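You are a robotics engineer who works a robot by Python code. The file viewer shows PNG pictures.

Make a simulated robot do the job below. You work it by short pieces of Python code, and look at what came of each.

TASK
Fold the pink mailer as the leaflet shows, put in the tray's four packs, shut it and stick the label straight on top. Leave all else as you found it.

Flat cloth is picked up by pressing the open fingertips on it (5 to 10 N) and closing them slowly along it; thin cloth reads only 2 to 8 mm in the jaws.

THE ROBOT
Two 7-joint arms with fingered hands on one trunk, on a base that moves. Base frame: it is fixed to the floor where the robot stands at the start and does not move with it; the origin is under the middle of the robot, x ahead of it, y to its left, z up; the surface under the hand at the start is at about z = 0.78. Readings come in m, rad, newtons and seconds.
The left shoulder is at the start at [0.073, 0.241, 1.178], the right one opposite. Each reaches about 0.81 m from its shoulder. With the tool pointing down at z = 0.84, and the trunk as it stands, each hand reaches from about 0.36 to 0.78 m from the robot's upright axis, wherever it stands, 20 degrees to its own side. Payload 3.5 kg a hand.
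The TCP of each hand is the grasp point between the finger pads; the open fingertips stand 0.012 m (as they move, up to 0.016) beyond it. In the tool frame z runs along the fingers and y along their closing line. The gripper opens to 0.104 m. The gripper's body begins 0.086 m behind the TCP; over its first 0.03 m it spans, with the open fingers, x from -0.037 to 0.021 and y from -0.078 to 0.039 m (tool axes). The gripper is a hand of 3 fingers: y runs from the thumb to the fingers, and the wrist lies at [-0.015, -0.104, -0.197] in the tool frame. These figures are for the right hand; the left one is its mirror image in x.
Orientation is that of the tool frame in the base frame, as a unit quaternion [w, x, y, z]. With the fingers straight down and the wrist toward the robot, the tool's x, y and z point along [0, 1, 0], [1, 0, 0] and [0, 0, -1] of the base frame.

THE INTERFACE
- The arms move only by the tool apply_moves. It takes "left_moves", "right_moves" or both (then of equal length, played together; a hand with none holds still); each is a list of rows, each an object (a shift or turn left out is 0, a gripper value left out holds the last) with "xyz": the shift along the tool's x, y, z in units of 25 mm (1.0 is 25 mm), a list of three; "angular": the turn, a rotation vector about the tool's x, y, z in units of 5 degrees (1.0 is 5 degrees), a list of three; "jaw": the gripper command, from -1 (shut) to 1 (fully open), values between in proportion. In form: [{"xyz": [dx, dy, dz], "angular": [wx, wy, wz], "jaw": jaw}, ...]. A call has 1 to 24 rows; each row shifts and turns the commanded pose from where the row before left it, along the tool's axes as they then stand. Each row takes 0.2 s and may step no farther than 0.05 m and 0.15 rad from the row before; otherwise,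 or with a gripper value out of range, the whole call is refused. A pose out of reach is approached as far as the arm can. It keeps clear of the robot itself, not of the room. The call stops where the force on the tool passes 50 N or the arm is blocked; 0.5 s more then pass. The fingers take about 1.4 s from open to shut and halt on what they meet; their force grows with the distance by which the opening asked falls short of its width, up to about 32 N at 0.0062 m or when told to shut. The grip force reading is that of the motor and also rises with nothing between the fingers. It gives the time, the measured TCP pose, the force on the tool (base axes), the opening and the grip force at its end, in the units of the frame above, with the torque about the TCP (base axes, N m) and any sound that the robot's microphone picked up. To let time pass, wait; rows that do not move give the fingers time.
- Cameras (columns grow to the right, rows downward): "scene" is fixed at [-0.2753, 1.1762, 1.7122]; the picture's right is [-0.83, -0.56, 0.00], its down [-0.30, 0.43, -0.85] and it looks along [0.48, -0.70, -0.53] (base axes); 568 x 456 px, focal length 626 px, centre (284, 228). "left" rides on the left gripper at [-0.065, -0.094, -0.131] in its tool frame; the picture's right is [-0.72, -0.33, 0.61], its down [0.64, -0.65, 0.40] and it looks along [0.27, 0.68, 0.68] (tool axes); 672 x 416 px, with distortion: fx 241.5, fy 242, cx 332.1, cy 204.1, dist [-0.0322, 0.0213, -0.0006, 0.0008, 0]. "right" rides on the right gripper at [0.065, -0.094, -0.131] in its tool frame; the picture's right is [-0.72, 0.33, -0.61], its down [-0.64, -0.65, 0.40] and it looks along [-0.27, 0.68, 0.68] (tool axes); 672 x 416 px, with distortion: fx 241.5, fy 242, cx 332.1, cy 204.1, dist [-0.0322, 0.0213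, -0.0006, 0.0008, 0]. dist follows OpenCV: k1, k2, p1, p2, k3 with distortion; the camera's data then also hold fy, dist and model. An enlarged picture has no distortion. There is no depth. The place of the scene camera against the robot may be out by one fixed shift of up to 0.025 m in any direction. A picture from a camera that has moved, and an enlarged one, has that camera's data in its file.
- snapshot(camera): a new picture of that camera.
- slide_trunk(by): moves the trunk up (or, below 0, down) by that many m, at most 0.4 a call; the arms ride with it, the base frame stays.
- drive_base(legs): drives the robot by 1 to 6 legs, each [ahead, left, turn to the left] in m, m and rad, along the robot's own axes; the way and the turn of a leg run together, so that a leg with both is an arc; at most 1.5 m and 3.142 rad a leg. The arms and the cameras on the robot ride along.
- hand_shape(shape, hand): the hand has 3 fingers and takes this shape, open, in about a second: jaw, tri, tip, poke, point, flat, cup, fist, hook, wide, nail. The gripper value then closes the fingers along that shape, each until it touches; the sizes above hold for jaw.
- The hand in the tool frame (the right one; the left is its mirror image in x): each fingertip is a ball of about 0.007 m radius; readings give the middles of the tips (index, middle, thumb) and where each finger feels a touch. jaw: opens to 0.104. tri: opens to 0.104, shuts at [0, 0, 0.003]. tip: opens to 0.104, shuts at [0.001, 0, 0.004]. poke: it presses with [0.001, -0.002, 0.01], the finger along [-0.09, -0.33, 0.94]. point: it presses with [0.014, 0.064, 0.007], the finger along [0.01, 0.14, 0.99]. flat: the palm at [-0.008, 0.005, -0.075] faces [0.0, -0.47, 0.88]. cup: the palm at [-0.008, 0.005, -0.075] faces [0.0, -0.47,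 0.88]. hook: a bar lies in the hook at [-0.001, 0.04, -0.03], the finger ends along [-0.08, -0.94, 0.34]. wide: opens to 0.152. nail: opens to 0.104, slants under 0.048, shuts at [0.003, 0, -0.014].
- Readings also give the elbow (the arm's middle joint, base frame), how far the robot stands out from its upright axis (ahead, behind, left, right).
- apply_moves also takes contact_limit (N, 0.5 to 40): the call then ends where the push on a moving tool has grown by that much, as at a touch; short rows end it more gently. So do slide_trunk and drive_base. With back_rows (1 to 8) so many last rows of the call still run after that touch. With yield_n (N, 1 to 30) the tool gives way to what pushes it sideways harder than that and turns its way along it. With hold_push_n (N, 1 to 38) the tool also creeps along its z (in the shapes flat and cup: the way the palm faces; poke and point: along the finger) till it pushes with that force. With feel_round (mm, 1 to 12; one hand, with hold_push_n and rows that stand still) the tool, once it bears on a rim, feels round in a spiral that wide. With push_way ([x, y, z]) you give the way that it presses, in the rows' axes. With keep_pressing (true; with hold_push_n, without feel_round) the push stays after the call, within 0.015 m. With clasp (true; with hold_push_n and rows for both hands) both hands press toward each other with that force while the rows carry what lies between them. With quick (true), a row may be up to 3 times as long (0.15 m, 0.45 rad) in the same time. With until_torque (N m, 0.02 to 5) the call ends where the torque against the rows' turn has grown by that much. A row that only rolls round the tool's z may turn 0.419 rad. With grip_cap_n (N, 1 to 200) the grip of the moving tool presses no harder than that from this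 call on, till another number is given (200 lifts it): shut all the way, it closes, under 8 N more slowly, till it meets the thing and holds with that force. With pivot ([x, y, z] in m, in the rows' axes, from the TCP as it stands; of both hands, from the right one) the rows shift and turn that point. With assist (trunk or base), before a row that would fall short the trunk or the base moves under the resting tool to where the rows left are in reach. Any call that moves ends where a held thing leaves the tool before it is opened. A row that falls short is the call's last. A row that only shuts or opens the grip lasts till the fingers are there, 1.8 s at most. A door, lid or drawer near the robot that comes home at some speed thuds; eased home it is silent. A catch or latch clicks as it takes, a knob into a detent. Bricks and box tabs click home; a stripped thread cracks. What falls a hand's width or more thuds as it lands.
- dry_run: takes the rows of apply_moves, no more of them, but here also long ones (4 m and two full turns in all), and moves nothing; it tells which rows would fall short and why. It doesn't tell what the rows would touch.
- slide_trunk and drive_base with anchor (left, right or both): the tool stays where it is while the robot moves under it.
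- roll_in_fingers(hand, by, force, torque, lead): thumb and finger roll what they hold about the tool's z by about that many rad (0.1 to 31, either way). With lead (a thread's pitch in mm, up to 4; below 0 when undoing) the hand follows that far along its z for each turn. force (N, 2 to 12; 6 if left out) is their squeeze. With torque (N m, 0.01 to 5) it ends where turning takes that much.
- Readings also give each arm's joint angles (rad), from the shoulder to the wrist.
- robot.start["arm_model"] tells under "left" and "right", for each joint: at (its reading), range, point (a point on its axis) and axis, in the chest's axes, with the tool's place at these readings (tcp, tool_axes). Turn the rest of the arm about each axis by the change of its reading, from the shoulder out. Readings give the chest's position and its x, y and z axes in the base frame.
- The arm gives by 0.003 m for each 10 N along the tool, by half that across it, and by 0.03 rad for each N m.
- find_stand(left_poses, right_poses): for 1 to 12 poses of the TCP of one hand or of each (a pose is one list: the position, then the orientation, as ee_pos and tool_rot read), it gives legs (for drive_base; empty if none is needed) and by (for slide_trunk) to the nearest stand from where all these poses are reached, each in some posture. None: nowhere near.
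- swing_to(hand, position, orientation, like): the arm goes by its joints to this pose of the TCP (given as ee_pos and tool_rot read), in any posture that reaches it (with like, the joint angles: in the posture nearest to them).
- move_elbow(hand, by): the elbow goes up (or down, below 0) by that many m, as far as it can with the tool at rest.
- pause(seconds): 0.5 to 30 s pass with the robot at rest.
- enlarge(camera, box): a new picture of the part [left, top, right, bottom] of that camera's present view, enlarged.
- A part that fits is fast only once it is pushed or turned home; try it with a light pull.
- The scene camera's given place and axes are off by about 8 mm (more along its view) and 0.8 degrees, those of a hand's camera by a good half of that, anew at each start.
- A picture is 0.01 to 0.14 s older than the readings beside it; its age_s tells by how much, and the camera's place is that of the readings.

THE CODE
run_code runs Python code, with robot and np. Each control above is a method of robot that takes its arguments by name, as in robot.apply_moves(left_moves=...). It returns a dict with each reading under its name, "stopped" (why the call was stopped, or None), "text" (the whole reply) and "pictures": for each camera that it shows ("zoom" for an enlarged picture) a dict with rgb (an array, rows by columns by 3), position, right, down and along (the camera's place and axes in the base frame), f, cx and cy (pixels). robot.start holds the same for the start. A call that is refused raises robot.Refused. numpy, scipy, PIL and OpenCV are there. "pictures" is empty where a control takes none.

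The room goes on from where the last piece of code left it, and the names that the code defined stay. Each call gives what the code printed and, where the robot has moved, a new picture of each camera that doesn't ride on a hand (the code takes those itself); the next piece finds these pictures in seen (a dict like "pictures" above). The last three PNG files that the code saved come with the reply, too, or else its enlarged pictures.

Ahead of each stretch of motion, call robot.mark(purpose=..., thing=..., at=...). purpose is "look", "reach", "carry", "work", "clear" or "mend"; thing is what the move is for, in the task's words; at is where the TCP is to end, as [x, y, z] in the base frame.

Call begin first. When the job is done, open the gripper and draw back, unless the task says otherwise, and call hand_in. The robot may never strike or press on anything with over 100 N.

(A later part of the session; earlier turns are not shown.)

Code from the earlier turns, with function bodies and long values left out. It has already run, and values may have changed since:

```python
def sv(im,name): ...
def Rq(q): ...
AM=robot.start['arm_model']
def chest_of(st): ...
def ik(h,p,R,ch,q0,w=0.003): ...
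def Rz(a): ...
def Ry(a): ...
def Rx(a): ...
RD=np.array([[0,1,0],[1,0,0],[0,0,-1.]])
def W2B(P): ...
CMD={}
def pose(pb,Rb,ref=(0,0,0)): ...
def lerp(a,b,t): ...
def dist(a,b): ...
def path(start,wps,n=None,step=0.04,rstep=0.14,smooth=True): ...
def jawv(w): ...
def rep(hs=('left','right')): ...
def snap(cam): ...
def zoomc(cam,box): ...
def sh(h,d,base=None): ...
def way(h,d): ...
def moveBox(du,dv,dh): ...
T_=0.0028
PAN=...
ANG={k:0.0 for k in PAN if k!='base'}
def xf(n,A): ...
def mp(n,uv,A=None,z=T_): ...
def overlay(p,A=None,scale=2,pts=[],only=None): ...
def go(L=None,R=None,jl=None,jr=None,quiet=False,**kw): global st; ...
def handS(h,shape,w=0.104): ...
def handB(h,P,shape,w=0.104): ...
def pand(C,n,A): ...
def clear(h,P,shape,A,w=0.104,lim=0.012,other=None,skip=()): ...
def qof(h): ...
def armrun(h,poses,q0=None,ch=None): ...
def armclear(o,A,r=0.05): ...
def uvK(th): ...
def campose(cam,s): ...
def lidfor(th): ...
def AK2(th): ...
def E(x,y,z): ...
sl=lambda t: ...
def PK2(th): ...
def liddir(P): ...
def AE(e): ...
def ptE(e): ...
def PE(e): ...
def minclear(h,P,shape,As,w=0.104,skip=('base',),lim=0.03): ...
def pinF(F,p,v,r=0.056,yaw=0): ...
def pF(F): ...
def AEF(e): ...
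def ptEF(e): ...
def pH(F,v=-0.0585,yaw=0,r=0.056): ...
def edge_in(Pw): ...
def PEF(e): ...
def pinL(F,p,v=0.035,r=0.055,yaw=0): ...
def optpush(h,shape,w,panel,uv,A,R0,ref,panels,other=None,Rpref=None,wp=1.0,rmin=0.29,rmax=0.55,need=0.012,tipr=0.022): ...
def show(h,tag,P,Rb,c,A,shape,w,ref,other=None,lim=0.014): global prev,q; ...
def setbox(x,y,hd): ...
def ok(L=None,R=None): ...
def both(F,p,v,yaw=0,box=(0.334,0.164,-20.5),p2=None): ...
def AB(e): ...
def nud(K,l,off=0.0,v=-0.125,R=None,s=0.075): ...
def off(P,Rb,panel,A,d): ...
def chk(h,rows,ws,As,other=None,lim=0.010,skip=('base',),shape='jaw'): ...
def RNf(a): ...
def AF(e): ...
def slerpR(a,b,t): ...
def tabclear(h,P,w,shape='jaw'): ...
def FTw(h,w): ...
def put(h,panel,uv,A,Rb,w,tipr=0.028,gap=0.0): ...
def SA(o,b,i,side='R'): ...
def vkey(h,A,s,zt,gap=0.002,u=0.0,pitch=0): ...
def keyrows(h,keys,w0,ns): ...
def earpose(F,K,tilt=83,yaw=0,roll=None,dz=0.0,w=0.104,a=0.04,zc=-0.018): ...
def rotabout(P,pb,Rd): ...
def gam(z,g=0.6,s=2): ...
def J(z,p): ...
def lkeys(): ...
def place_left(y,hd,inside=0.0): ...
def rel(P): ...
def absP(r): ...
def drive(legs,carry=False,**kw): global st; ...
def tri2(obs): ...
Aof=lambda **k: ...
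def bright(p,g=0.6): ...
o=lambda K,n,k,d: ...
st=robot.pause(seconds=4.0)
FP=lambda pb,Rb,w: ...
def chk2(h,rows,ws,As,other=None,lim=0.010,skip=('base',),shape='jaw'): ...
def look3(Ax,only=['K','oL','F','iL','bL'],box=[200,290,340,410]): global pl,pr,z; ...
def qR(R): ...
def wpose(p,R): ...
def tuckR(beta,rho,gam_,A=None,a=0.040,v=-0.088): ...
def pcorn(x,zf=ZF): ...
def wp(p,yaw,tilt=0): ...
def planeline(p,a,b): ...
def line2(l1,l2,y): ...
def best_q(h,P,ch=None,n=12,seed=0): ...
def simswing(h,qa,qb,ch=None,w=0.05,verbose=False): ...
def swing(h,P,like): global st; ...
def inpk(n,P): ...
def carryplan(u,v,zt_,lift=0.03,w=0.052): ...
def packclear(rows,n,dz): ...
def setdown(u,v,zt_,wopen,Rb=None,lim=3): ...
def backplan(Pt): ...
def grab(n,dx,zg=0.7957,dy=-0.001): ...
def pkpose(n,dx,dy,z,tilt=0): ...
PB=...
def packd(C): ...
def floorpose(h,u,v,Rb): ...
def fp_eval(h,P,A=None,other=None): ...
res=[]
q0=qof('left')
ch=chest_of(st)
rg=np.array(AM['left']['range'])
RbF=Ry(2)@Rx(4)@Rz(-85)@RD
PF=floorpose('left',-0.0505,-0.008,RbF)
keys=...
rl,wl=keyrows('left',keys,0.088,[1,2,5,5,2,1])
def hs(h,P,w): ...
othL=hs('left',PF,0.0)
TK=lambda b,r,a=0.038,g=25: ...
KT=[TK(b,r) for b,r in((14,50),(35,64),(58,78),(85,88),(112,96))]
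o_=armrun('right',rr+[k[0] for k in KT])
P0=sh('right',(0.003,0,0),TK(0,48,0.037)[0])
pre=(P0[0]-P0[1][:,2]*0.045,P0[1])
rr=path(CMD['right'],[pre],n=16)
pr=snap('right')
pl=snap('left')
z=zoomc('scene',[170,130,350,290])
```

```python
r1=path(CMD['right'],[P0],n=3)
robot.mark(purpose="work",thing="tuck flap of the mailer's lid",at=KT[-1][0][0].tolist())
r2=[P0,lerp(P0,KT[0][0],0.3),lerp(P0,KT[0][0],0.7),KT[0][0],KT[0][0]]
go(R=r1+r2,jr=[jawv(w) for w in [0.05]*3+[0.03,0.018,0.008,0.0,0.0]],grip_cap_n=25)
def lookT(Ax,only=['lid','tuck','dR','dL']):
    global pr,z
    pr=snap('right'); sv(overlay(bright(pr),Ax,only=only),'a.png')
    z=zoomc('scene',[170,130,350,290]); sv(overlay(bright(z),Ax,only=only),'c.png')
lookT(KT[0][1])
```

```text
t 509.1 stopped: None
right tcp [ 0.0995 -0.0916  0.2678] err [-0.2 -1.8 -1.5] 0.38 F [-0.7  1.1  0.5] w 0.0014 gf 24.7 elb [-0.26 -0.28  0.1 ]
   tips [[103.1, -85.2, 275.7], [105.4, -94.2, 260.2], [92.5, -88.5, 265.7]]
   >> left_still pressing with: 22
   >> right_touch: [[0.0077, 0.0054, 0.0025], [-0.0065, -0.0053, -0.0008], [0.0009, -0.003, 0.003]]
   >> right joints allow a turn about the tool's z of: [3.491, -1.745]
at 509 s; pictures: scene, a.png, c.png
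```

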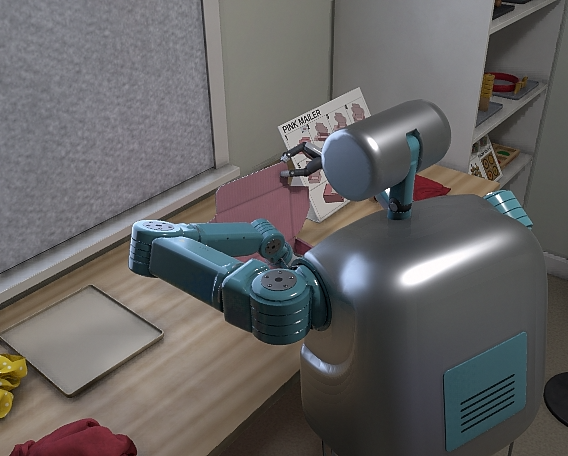

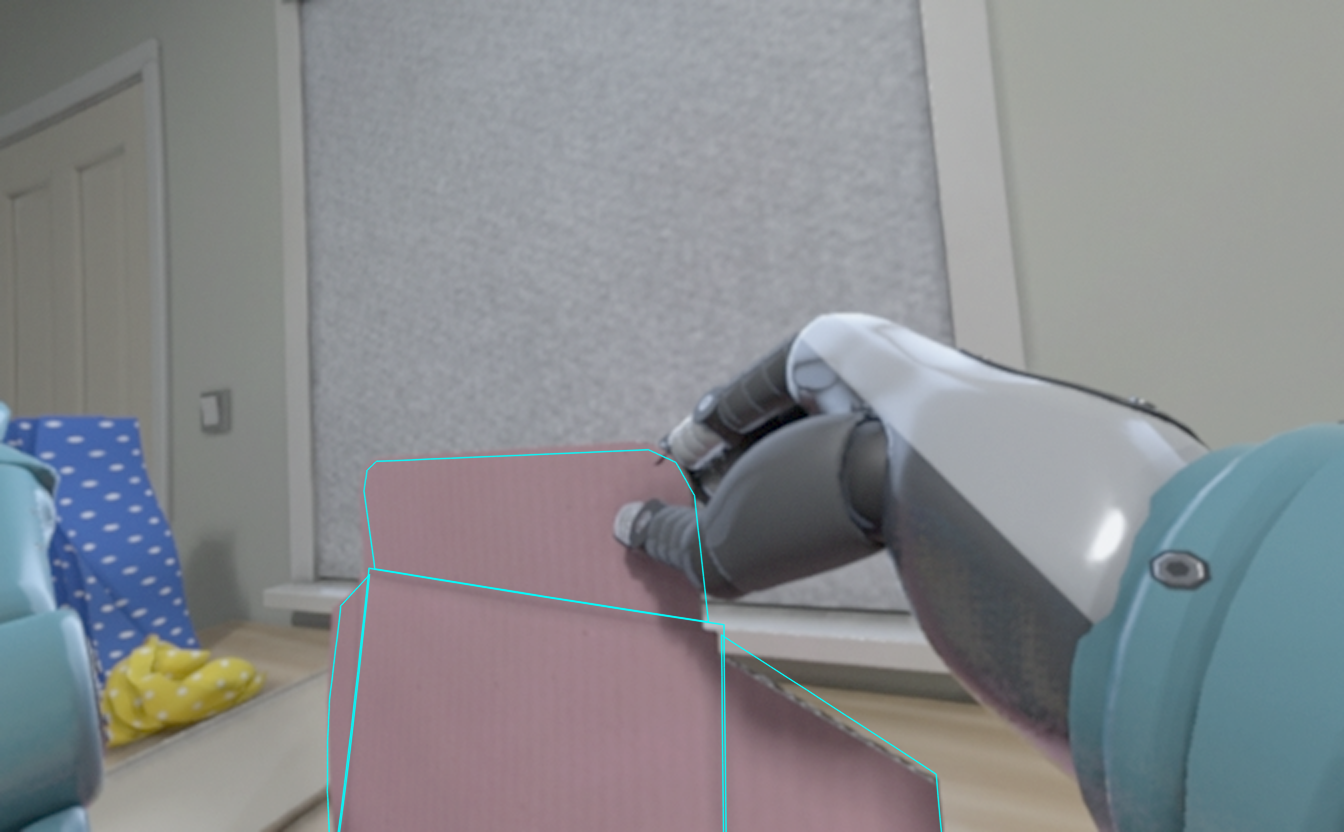

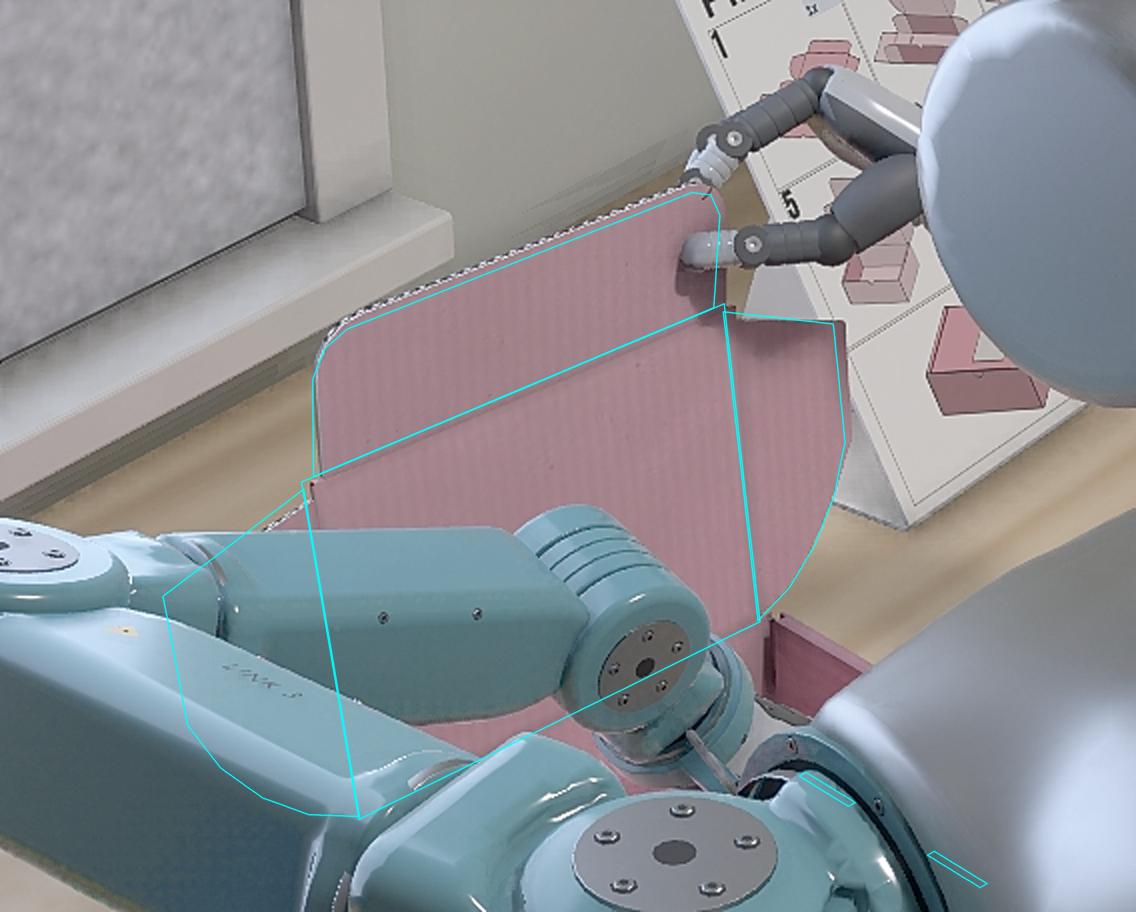

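```python
r3=path(CMD['right'],[KT[1][0]],n=3)+path(KT[1][0],[KT[2][0]],n=3)
go(R=r3,jr=-1,grip_cap_n=32,contact_limit=28); rep(('left',))
lookT(KT[2][1])
```

```text
t 510.9 stopped: None
right tcp [ 0.0741 -0.09    0.2613] err [ 0.4 -0.1  6.5] 0.57 F [-1.4  1.   9.1] w 0.0008 gf 31.6 elb [-0.29 -0.26  0.08]
   tips [[74.0, -83.9, 271.4], [84.4, -94.8, 256.8], [69.4, -87.3, 257.6]]
   >> left_still pressing with: 22
   >> left_touch: [[-0.0046, 0.0008, 0.0083], -, -]
   >> right_touch: [[0.0077, 0.0071, 0.0035], [-0.0097, -0.0048, -0.0016], [0.0018, -0.0007, 0.0022]]
   >> right joints allow a turn about the tool's z of: [0.524, -2.269]
t 510.9 stopped: None
left tcp [-0.049  -0.0121  0.0142] err [ 1.9 -3.8 11.4] 0.74 F [ 0.8 -0.1 23.8] w 0.0001 gf 11.8 elb [-0.04  0.34  0.31]
   tips [[-53.8, -13.1, 10.9], [-37.2, -14.6, 11.6], [-47.4, -8.3, 12.6]]
   >> left_still pressing with: 22
   >> left_touch: [[-0.0046, 0.0008, 0.0083], -, -]
   >> right_touch: [[0.0077, 0.0071, 0.0035], [-0.0097, -0.0048, -0.0016], [0.0018, -0.0007, 0.0022]]
   >> right joints allow a turn about the tool's z of: [0.524, -2.269]
at 511 s; pictures: scene, a.png, c.png
```

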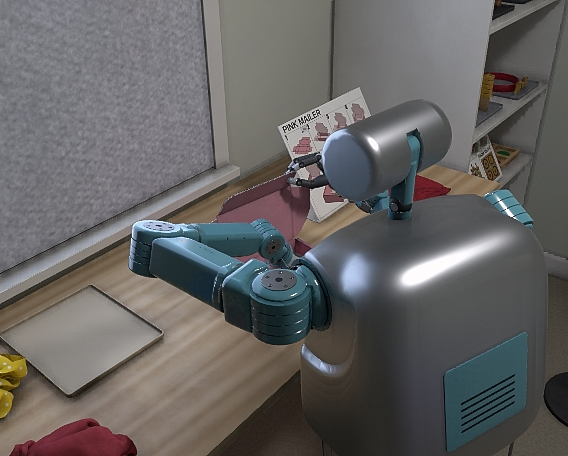

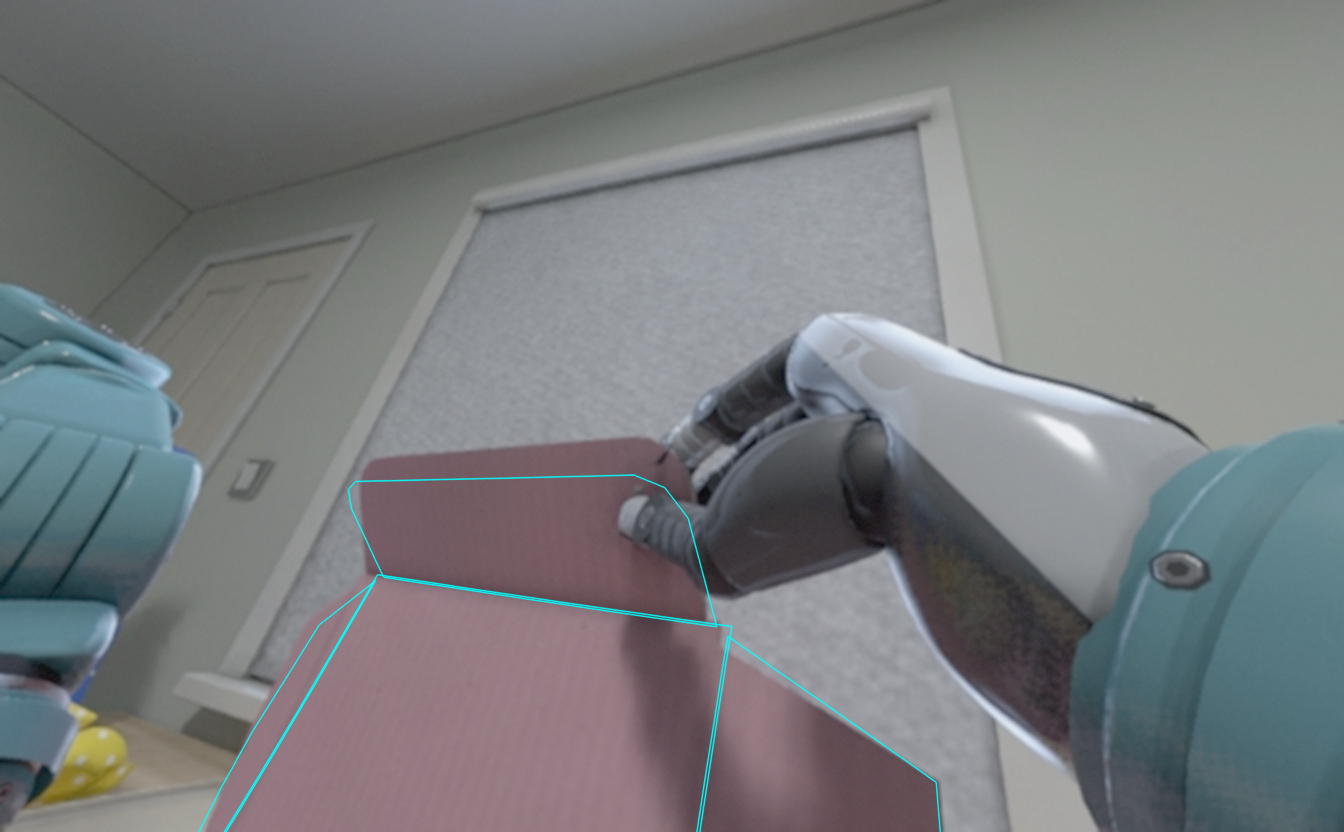

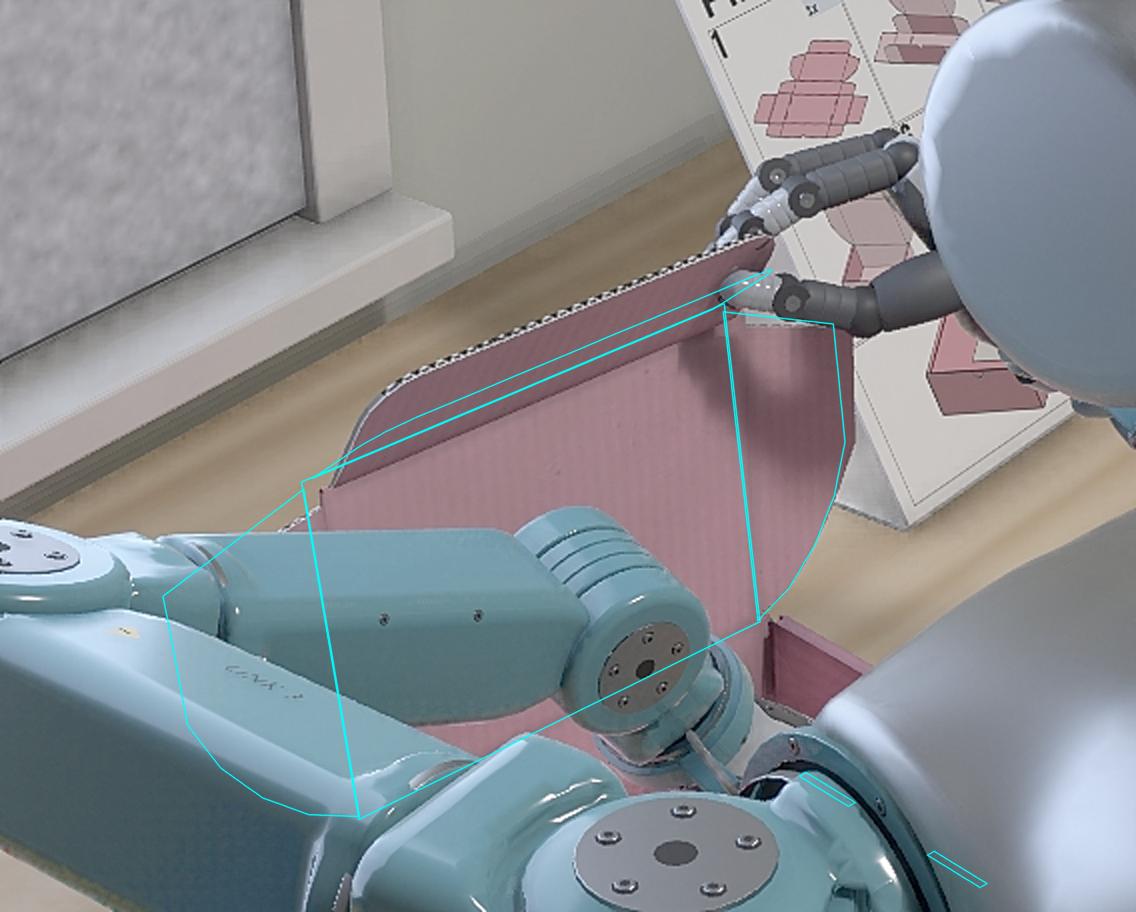

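```python
PLnow=(np.array(st['left_ee_pos']),Rq(st['left_tool_rot'])); oL=armrun('left',[PLnow])[0]
for b in (70,90,110):
    Ax=Aof(lid=0,tuck=b); print(b,clear('left',PLnow,'jaw',Ax,w=0,lim=0.04,skip=('base','F'))[:3],armclear(oL,Ax,r=0.055))
K3=sh('right',(0,0,-0.003),KT[3][0]); K4=sh('right',(0,0,-0.004),KT[4][0])
r4=path(CMD['right'],[K3,K4],step=0.008,rstep=0.08); print(len(r4),ok(R=r4))
go(R=r4,jr=-1,contact_limit=20)
lookT(KT[4][1])
pl=snap('left'); sv(overlay(bright(pl),KT[4][1],only=['lid','tuck','dR']),'b.png')
```

```text
70 [(3, 'index', 'table'), (3, 'middle', 'table'), (4, 'thumb', 'table')] (0.024, 'tuck')
90 [(3, 'index', 'table'), (3, 'middle', 'table'), (4, 'thumb', 'table')] (0.013, 'tuck')
110 [(3, 'index', 'table'), (3, 'middle', 'table'), (4, 'thumb', 'table')] (0.014, 'tuck')
6 every row is in reach
t 513.1 stopped: None
right tcp [ 0.0641 -0.0891  0.2229] err [-1.6  0.8  6.7] 0.84 F [0.9 4.2 7.5] w 0.0022 gf 31.9 elb [-0.28 -0.23  0.08]
   tips [[59.8, -84.5, 227.1], [75.4, -91.6, 228.8], [67.5, -88.5, 216.5]]
   >> left_still pressing with: 22
   >> left_touch: [[-0.0047, 0.0008, 0.0086], -, -]
   >> right_touch: [[0.0056, -0.0005, 0.0031], [-0.0123, 0.0029, 0.0045], [-0.0016, -0.0026, 0.0004]]
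   >> right joints allow a turn about the tool's z of: [1.745, -1.92]
at 513 s; pictures: scene, a.png, c.png, b.png
```

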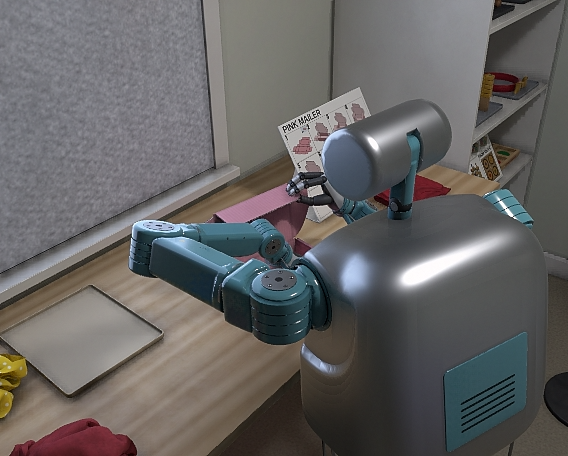

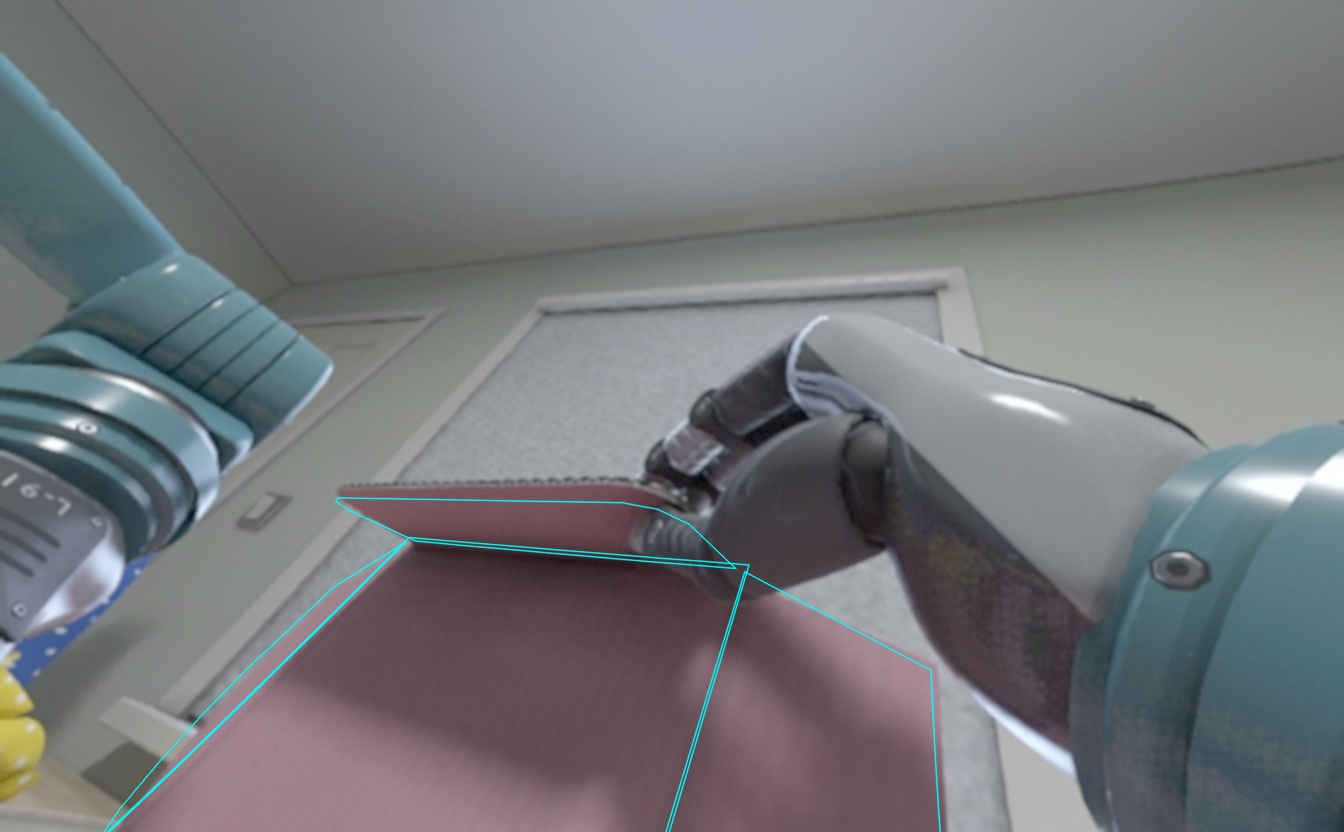

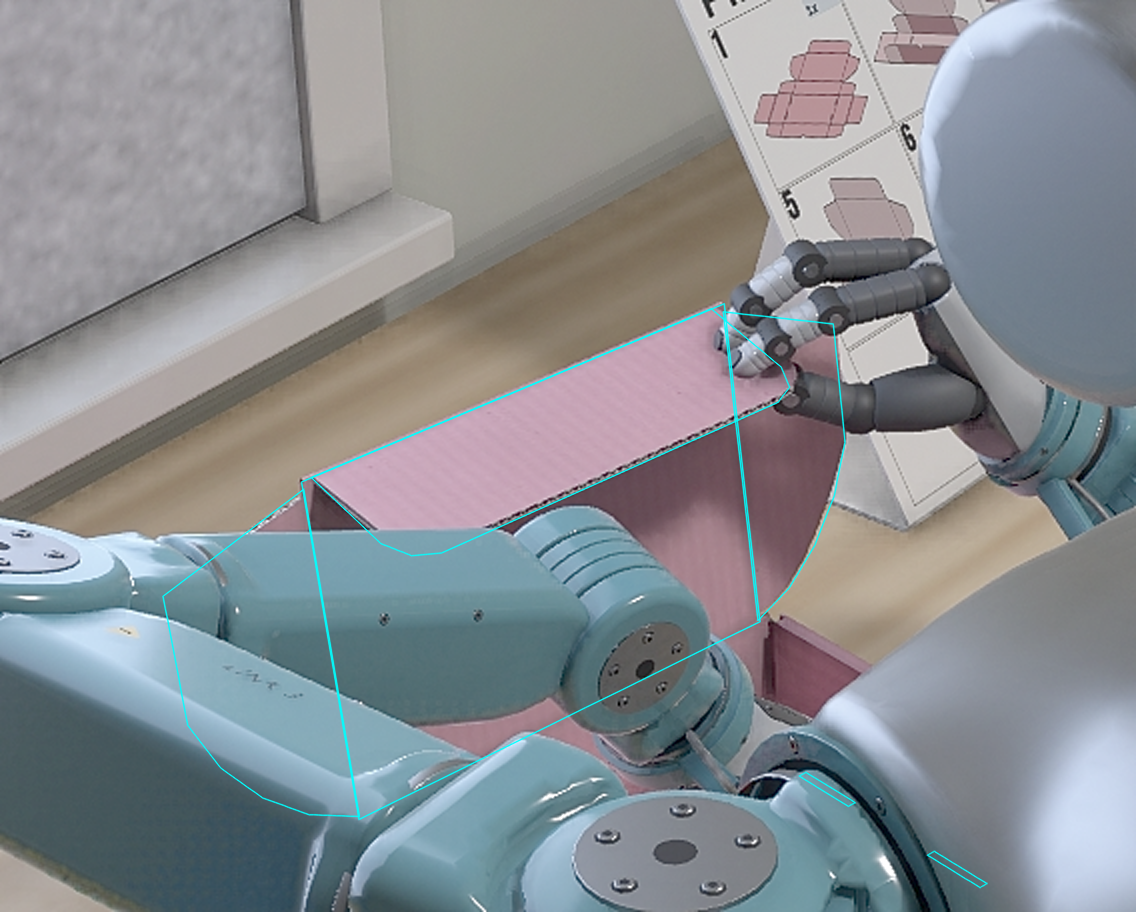

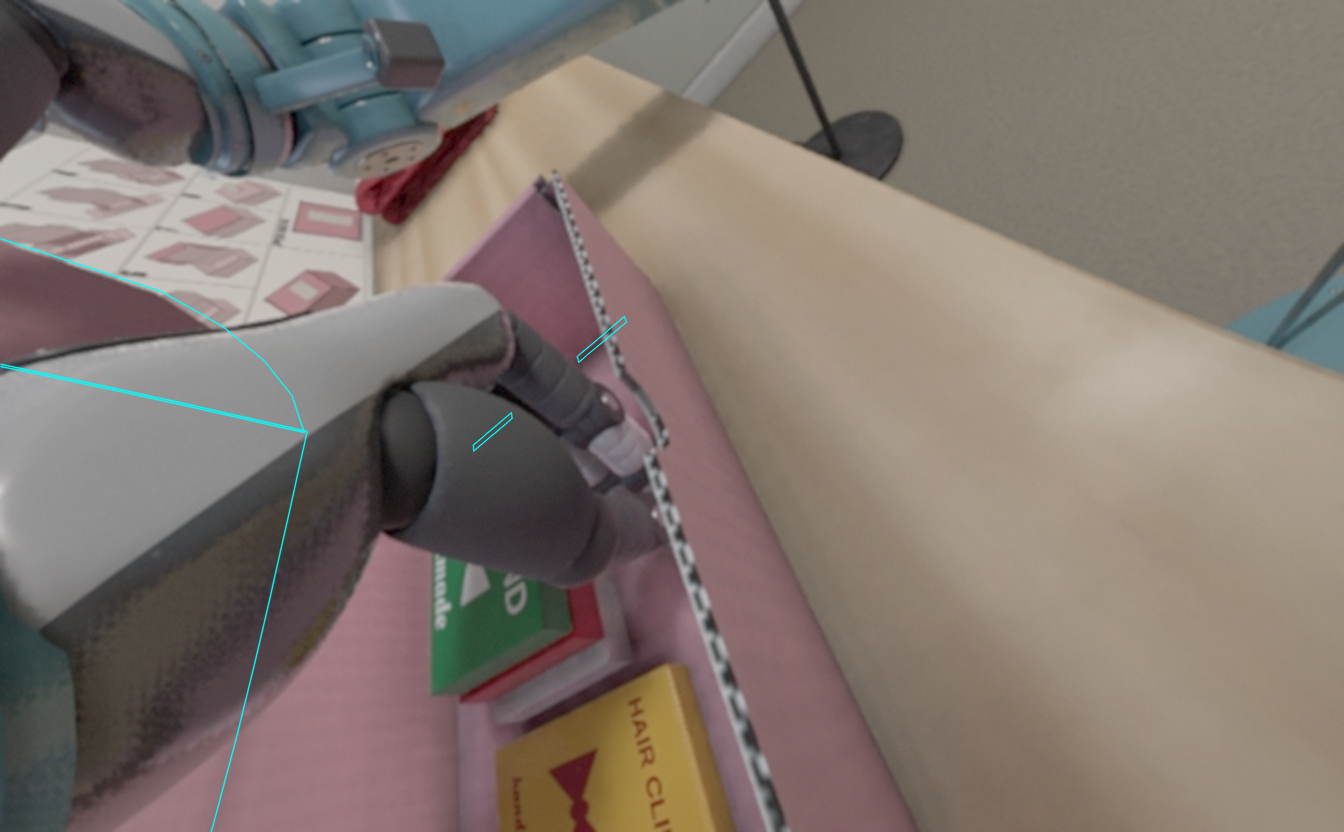

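```python
def sideR(h,gam_,psi,rho=0):
    R0=np.array([[0,0,1],[1,0,0],[0,1,0]],float).T
    Rb=Rz(-psi)@Ry(-rho)@Rx(-gam_)@R0
    if h=='left':
        M=np.diag([1,-1,1.]); Rb=M@Rb@np.diag([-1,1,1.])
    return Rb
def THw(w): k=w/0.104; return np.array([0,-0.008-0.051*k,0.003-0.001*k])
def flapkey(h,beta,r,w,Rb,s=0.207,A=None,gap=0.0):
    n='dR' if h=='right' else 'dL'; sg=-1 if h=='right' else 1
    A=dict(A or ANG,**{n:beta}); Rn,_=xf(n,A); c=mp(n,(s,sg*(0.111+r)),A,z=0); d=0.0078
    for _ in range(6):
        P=pose(c-Rn[:,2]*d,Rb,THw(w)); C,rr_,N=handB(h,P,'jaw',w); m=(pand(C[N=='thumb'],n,A)-rr_[N=='thumb']).min(); d-=m
    return pose(c-Rn[:,2]*(d+gap),Rb,THw(w)),w,A
ANG['tuck']=55
def flapkeys(h,b0):
    lean=-8
    return [flapkey(h,b0,0.048,0.055,sideR(h,20,8,lean),gap=0.012)]+[flapkey(h,b,r,w,sideR(h,g,ps,lean)) for b,r,w,g,ps in((b0,0.048,0.055,20,8),(30,0.048,0.055,20,8),(60,0.047,0.06,18,8),(90,0.045,0.065,15,6),(120,0.044,0.062,12,4),(148,0.044,0.04,10,2),(172,0.044,0.012,10,0))]
FK=flapkeys('right',-2)
PLnow=(np.array(st['left_ee_pos']),Rq(st['left_tool_rot'])); othL=hs('left',PLnow,0)
for P,w,A in FK:
    print(A['dR'],'thumb',np.round(W2B(P[0]+P[1]@THw(w)),3),end=' '); chk2('right',[P],[w],[A],other=othL,lim=0.012)
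c=CMD['right']
rel1=sh('right',(0.004,0,0.012),(c[0],c[1])); rel1=lerp(rel1,KT[2][0],0.4)
rel2=(rel1[0]-rel1[1][:,2]*0.045+np.array([0,0,0.004]),rel1[1])
over=pose((0.115,-0.178,0.242),sideR('right',22,6,35),THw(0.05))
beh=pose(W2B(FK[0][0][0]+FK[0][0][1]@THw(0.055))+[0.008,-0.008,0.045],sideR('right',20,8,2),THw(0.055))
keys=[(rel1,0.035),(rel2,0.045),(over,0.05),(beh,0.055),(FK[0][0],0.055)]
ra,wa=keyrows('right',keys,0.0,[2,2,7,5,2])
chk2('right',ra,wa,[Aof(tuck=60)],other=othL,lim=0.012)
sav=CMD['right']; CMD['right']=ra[-1]; rb,wb=keyrows('right',[(k[0],k[1]) for k in FK[1:]],0.055,[1,3,3,3,3,3,3]); CMD['right']=sav
o_=armrun('right',ra+rb); print([(round(float(x['m']),2),x['j']+1) for x in o_][::2]); print(min(armclear(x,ANG) for x in o_)); print(ok(R=ra+[k[0] for k in FK[2:]]))
print([round(dist(a,b)[1],2) for a,b in zip([c]+ra,ra)])
```

```text
-2 thumb [ 0.122 -0.158  0.124] 0 [ 0.157 -0.165  0.12 ] [ 70.  -5. -10.] 0.055 0.52 tab (96, 'middle') [(11, 'thumb', 'dR')]
-2 thumb [ 0.111 -0.158  0.125] 0 [ 0.145 -0.165  0.121] [ 70.  -5. -10.] 0.055 0.509 tab (98, 'middle') [(0, 'thumb', 'dR')]
30 thumb [ 0.075 -0.157  0.131] 0 [ 0.109 -0.164  0.126] [ 70.  -5. -10.] 0.055 0.476 tab (103, 'middle') [(0, 'thumb', 'dR')]
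60 thumb [ 0.055 -0.142  0.133] 0 [ 0.092 -0.15   0.129] [ 72.  -5. -10.] 0.06 0.456 tab (105, 'middle') [(0, 'thumb', 'dR')]
90 thumb [ 0.047 -0.12   0.135] 0 [ 0.086 -0.127  0.13 ] [75. -4. -9.] 0.065 0.452 tab (106, 'middle') [(0, 'thumb', 'dR')]
120 thumb [ 0.049 -0.097  0.134] 0 [ 0.087 -0.102  0.129] [78. -2. -9.] 0.062 0.455 tab (105, 'middle') [(0, 'thumb', 'dR')]
148 thumb [ 0.06  -0.079  0.133] 0 [ 0.088 -0.082  0.129] [80. -1. -8.] 0.04 0.46 tab (105, 'middle') [(0, 'thumb', 'dR')]
172 thumb [ 0.076 -0.069  0.13 ] 0 [ 0.09  -0.072  0.129] [80.  1. -8.] 0.012 0.466 tab (106, 'middle') [(0, 'thumb', 'dR'), (3, 'index', 'lid'), (3, 'middle', 'lid'), (6, 'thumb', 'lid')]
0 [ 0.068 -0.09   0.228] [ 87. -25.  84.] 0.018 0.48 tab (79, 'wrist') [(-8, 'middle', 'tuck'), (-3, 'index', 'tuck')]
1 [ 0.071 -0.09   0.239] [ 86. -25.  80.] 0.035 0.47 tab (96, 'wrist') [(-3, 'index', 'tuck'), (5, 'middle', 'tuck')]
2 [ 0.062 -0.11   0.242] [ 86. -25.  80.] 0.04 0.466 tab (99, 'wrist') [(-2, 'index', 'tuck'), (5, 'middle', 'tuck')]
3 [ 0.052 -0.131  0.246] [ 86. -25.  80.] 0.045 0.462 tab (103, 'wrist') []
4 [ 0.065 -0.138  0.248] [ 83. -24.  73.] 0.046 0.461 tab (113, 'wrist') []
5 [ 0.078 -0.146  0.25 ] [ 81. -24.  65.] 0.046 0.461 tab (125, 'wrist') []
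6 [ 0.09  -0.153  0.253] [ 79. -23.  58.] 0.047 0.462 tab (138, 'wrist') []
7 [ 0.103 -0.161  0.255] [ 77. -22.  51.] 0.048 0.465 tab (152, 'wrist') []
8 [ 0.115 -0.168  0.257] [ 75. -21.  44.] 0.049 0.469 tab (167, 'wrist') []
9 [ 0.128 -0.176  0.259] [ 73. -20.  38.] 0.049 0.474 tab (183, 'wrist') []
10 [ 0.141 -0.183  0.261] [ 71. -18.  31.] 0.05 0.482 tab (199, 'wrist') []
11 [ 0.146 -0.181  0.243] [ 70. -16.  24.] 0.051 0.485 tab (193, 'wrist') []
12 [ 0.15  -0.179  0.225] [ 70. -14.  18.] 0.052 0.49 tab (187, 'wrist') [(12, 'thumb', 'dR')]
13 [ 0.155 -0.177  0.207] [ 70. -12.  12.] 0.053 0.496 tab (181, 'wrist') [(6, 'thumb', 'dR')]
14 [ 0.16  -0.175  0.189] [ 70. -10.   5.] 0.054 0.503 tab (175, 'wrist') [(9, 'thumb', 'dR')]
15 [ 0.165 -0.173  0.171] [70. -8. -1.] 0.055 0.512 tab (153, 'middle') []
16 [ 0.161 -0.169  0.145] [70. -6. -6.] 0.055 0.516 tab (125, 'middle') [(12, 'thumb', 'dR')]
17 [ 0.157 -0.165  0.12 ] [ 70.  -5. -10.] 0.055 0.52 tab (96, 'middle') [(11, 'thumb', 'dR')]
[(0.52, 2), (0.59, 2), (0.63, 5), (0.7, 5), (0.78, 5), (0.87, 5), (0.94, 5), (0.99, 5), (0.97, 2), (1.0, 2), (1.05, 5), (1.04, 4), (0.97, 4), (0.95, 4), (0.95, 4), (0.96, 4), (0.98, 4), (1.0, 4), (0.98, 2)]
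(0.051, 'table')
every row is in reach
[np.float64(0.06), np.float64(0.06), np.float64(0.0), np.float64(0.0), np.float64(0.11), np.float64(0.11), np.float64(0.11), np.float64(0.11), np.float64(0.11), np.float64(0.11), np.float64(0.11), np.float64(0.12), np.float64(0.12), np.float64(0.12), np.float64(0.12), np.float64(0.12), np.float64(0.09), np.float64(0.09)]
at 513 s; pictures: scene
```

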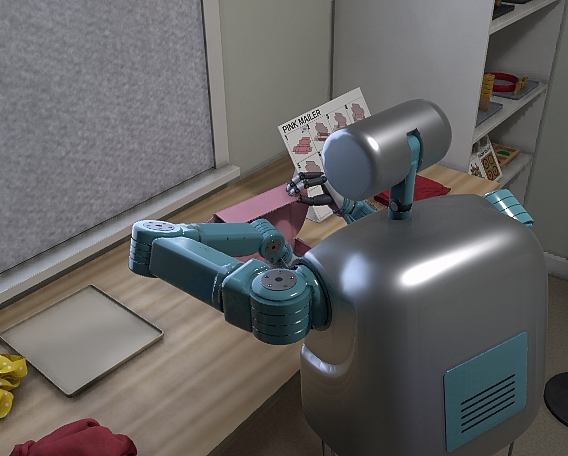

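```python
over=pose((0.128,-0.182,0.242),sideR('right',22,6,35),THw(0.05))
beh=pose(W2B(FK[0][0][0]+FK[0][0][1]@THw(0.055))+[0.014,-0.008,0.045],sideR('right',20,8,2),THw(0.055))
rel1b=sh('right',(0.001,0,0.003),rel1); rel2b=sh('right',(0.001,0,0.003),rel2)
keys=[(rel1b,0.042),(rel2b,0.045),(over,0.05),(beh,0.055),(FK[0][0],0.055)]
robot.mark(purpose="clear",thing="tuck flap of the mailer's lid",at=rel2b[0].tolist())
go(R=[CMD['right']],jr=jawv(0.03),quiet=True); print(st['right_gripper_width'],st['stopped'])
ra,wa=keyrows('right',keys,0.03,[2,2,7,5,2])
robot.mark(purpose="reach",thing="right dust flap of the mailer's lid",at=ra[-1][0].tolist())
go(R=ra,jr=[jawv(w) for w in wa])
lookT(ANG)
```

```text
0.0343 None
t 520.9 stopped: None
right tcp [ 0.1578 -0.1656  0.1199] err [ 1.2 -0.6  0.2] 0.26 F [ 0.1 -0.1  0.3] w 0.0534 gf 0.1 elb [-0.24 -0.36  0.19]
   tips [[192.1, -164.1, 120.6], [189.2, -170.0, 103.3], [123.5, -157.7, 123.4]]
   >> left_still pressing with: 22
   >> left_touch: [[-0.0044, 0.0007, 0.0064], -, -]
   >> right joints allow a turn about the tool's z of: [1.396, -0.698]
at 521 s; pictures: scene, a.png, c.png
```

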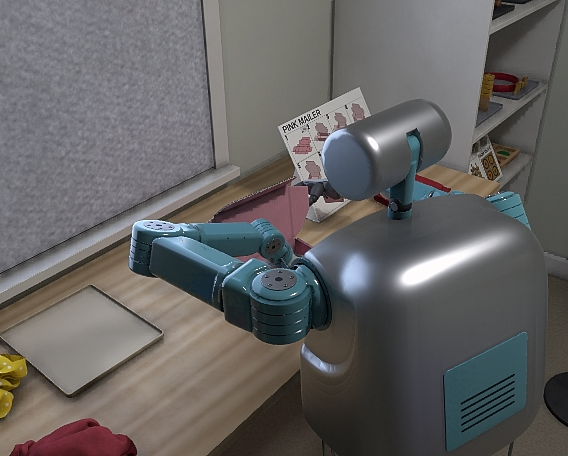

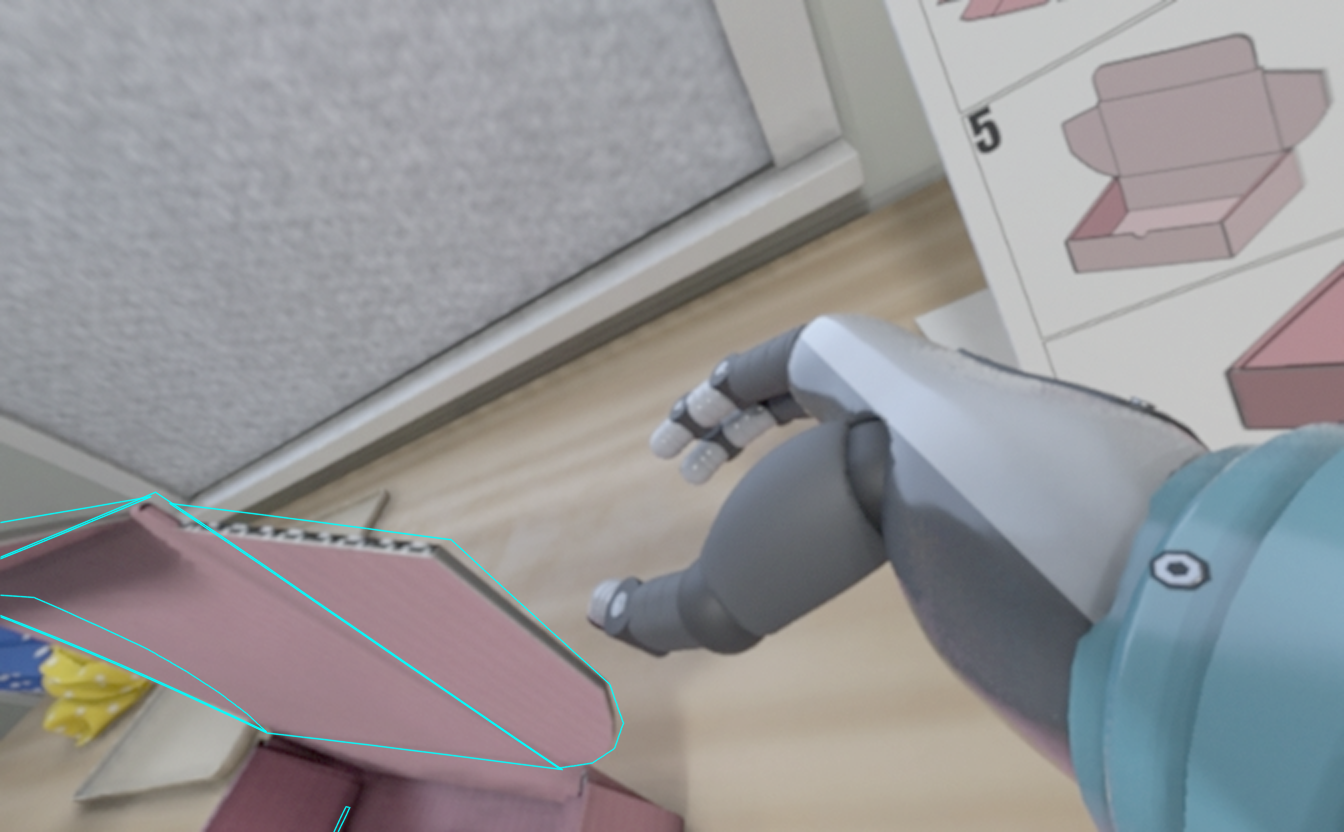

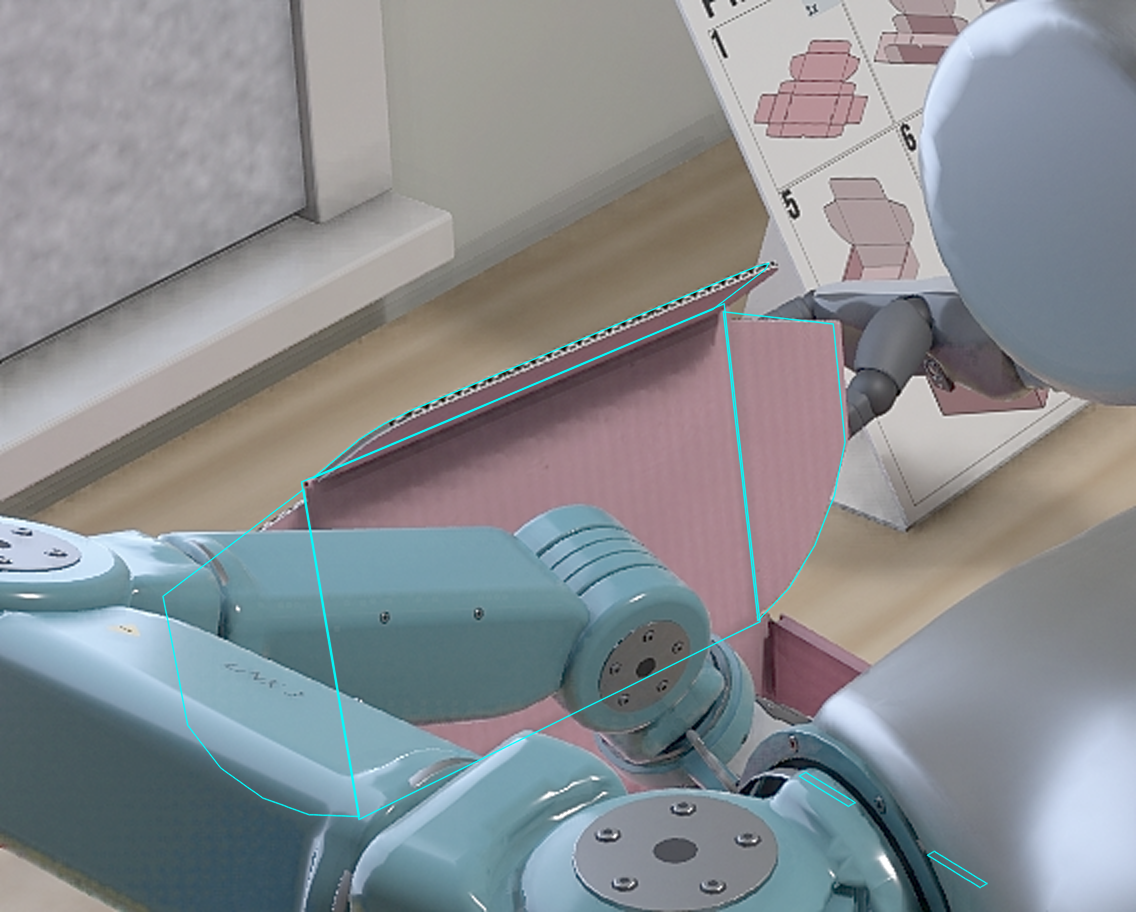

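```python
rb,wb=keyrows('right',[(k[0],k[1]) for k in FK[1:5]],0.055,[1,4,3,3])
robot.mark(purpose="work",thing="right dust flap of the mailer's lid",at=FK[-1][0][0].tolist())
go(R=rb,jr=[jawv(w) for w in wb]); 
lookT(FK[4][2],only=['lid','tuck','dR','oR'])
```

```text
t 523.5 stopped: None
right tcp [ 0.0853 -0.1305  0.1304] err [-0.4 -3.9  0.7] 0.11 F [ 2.4 -5.1 -0.9] w 0.0674 gf 0.0 elb [-0.3  -0.4   0.18]
   tips [[125.5, -128.8, 130.2], [122.5, -133.2, 113.5], [43.1, -124.1, 134.6]]
   >> left_still pressing with: 22
   >> right_touch: [-, -, [0.0036, -0.0483, 0.011]]
   >> right joints allow a turn about the tool's z of: [2.094, -1.396]
at 524 s; pictures: scene, a.png, c.png
```

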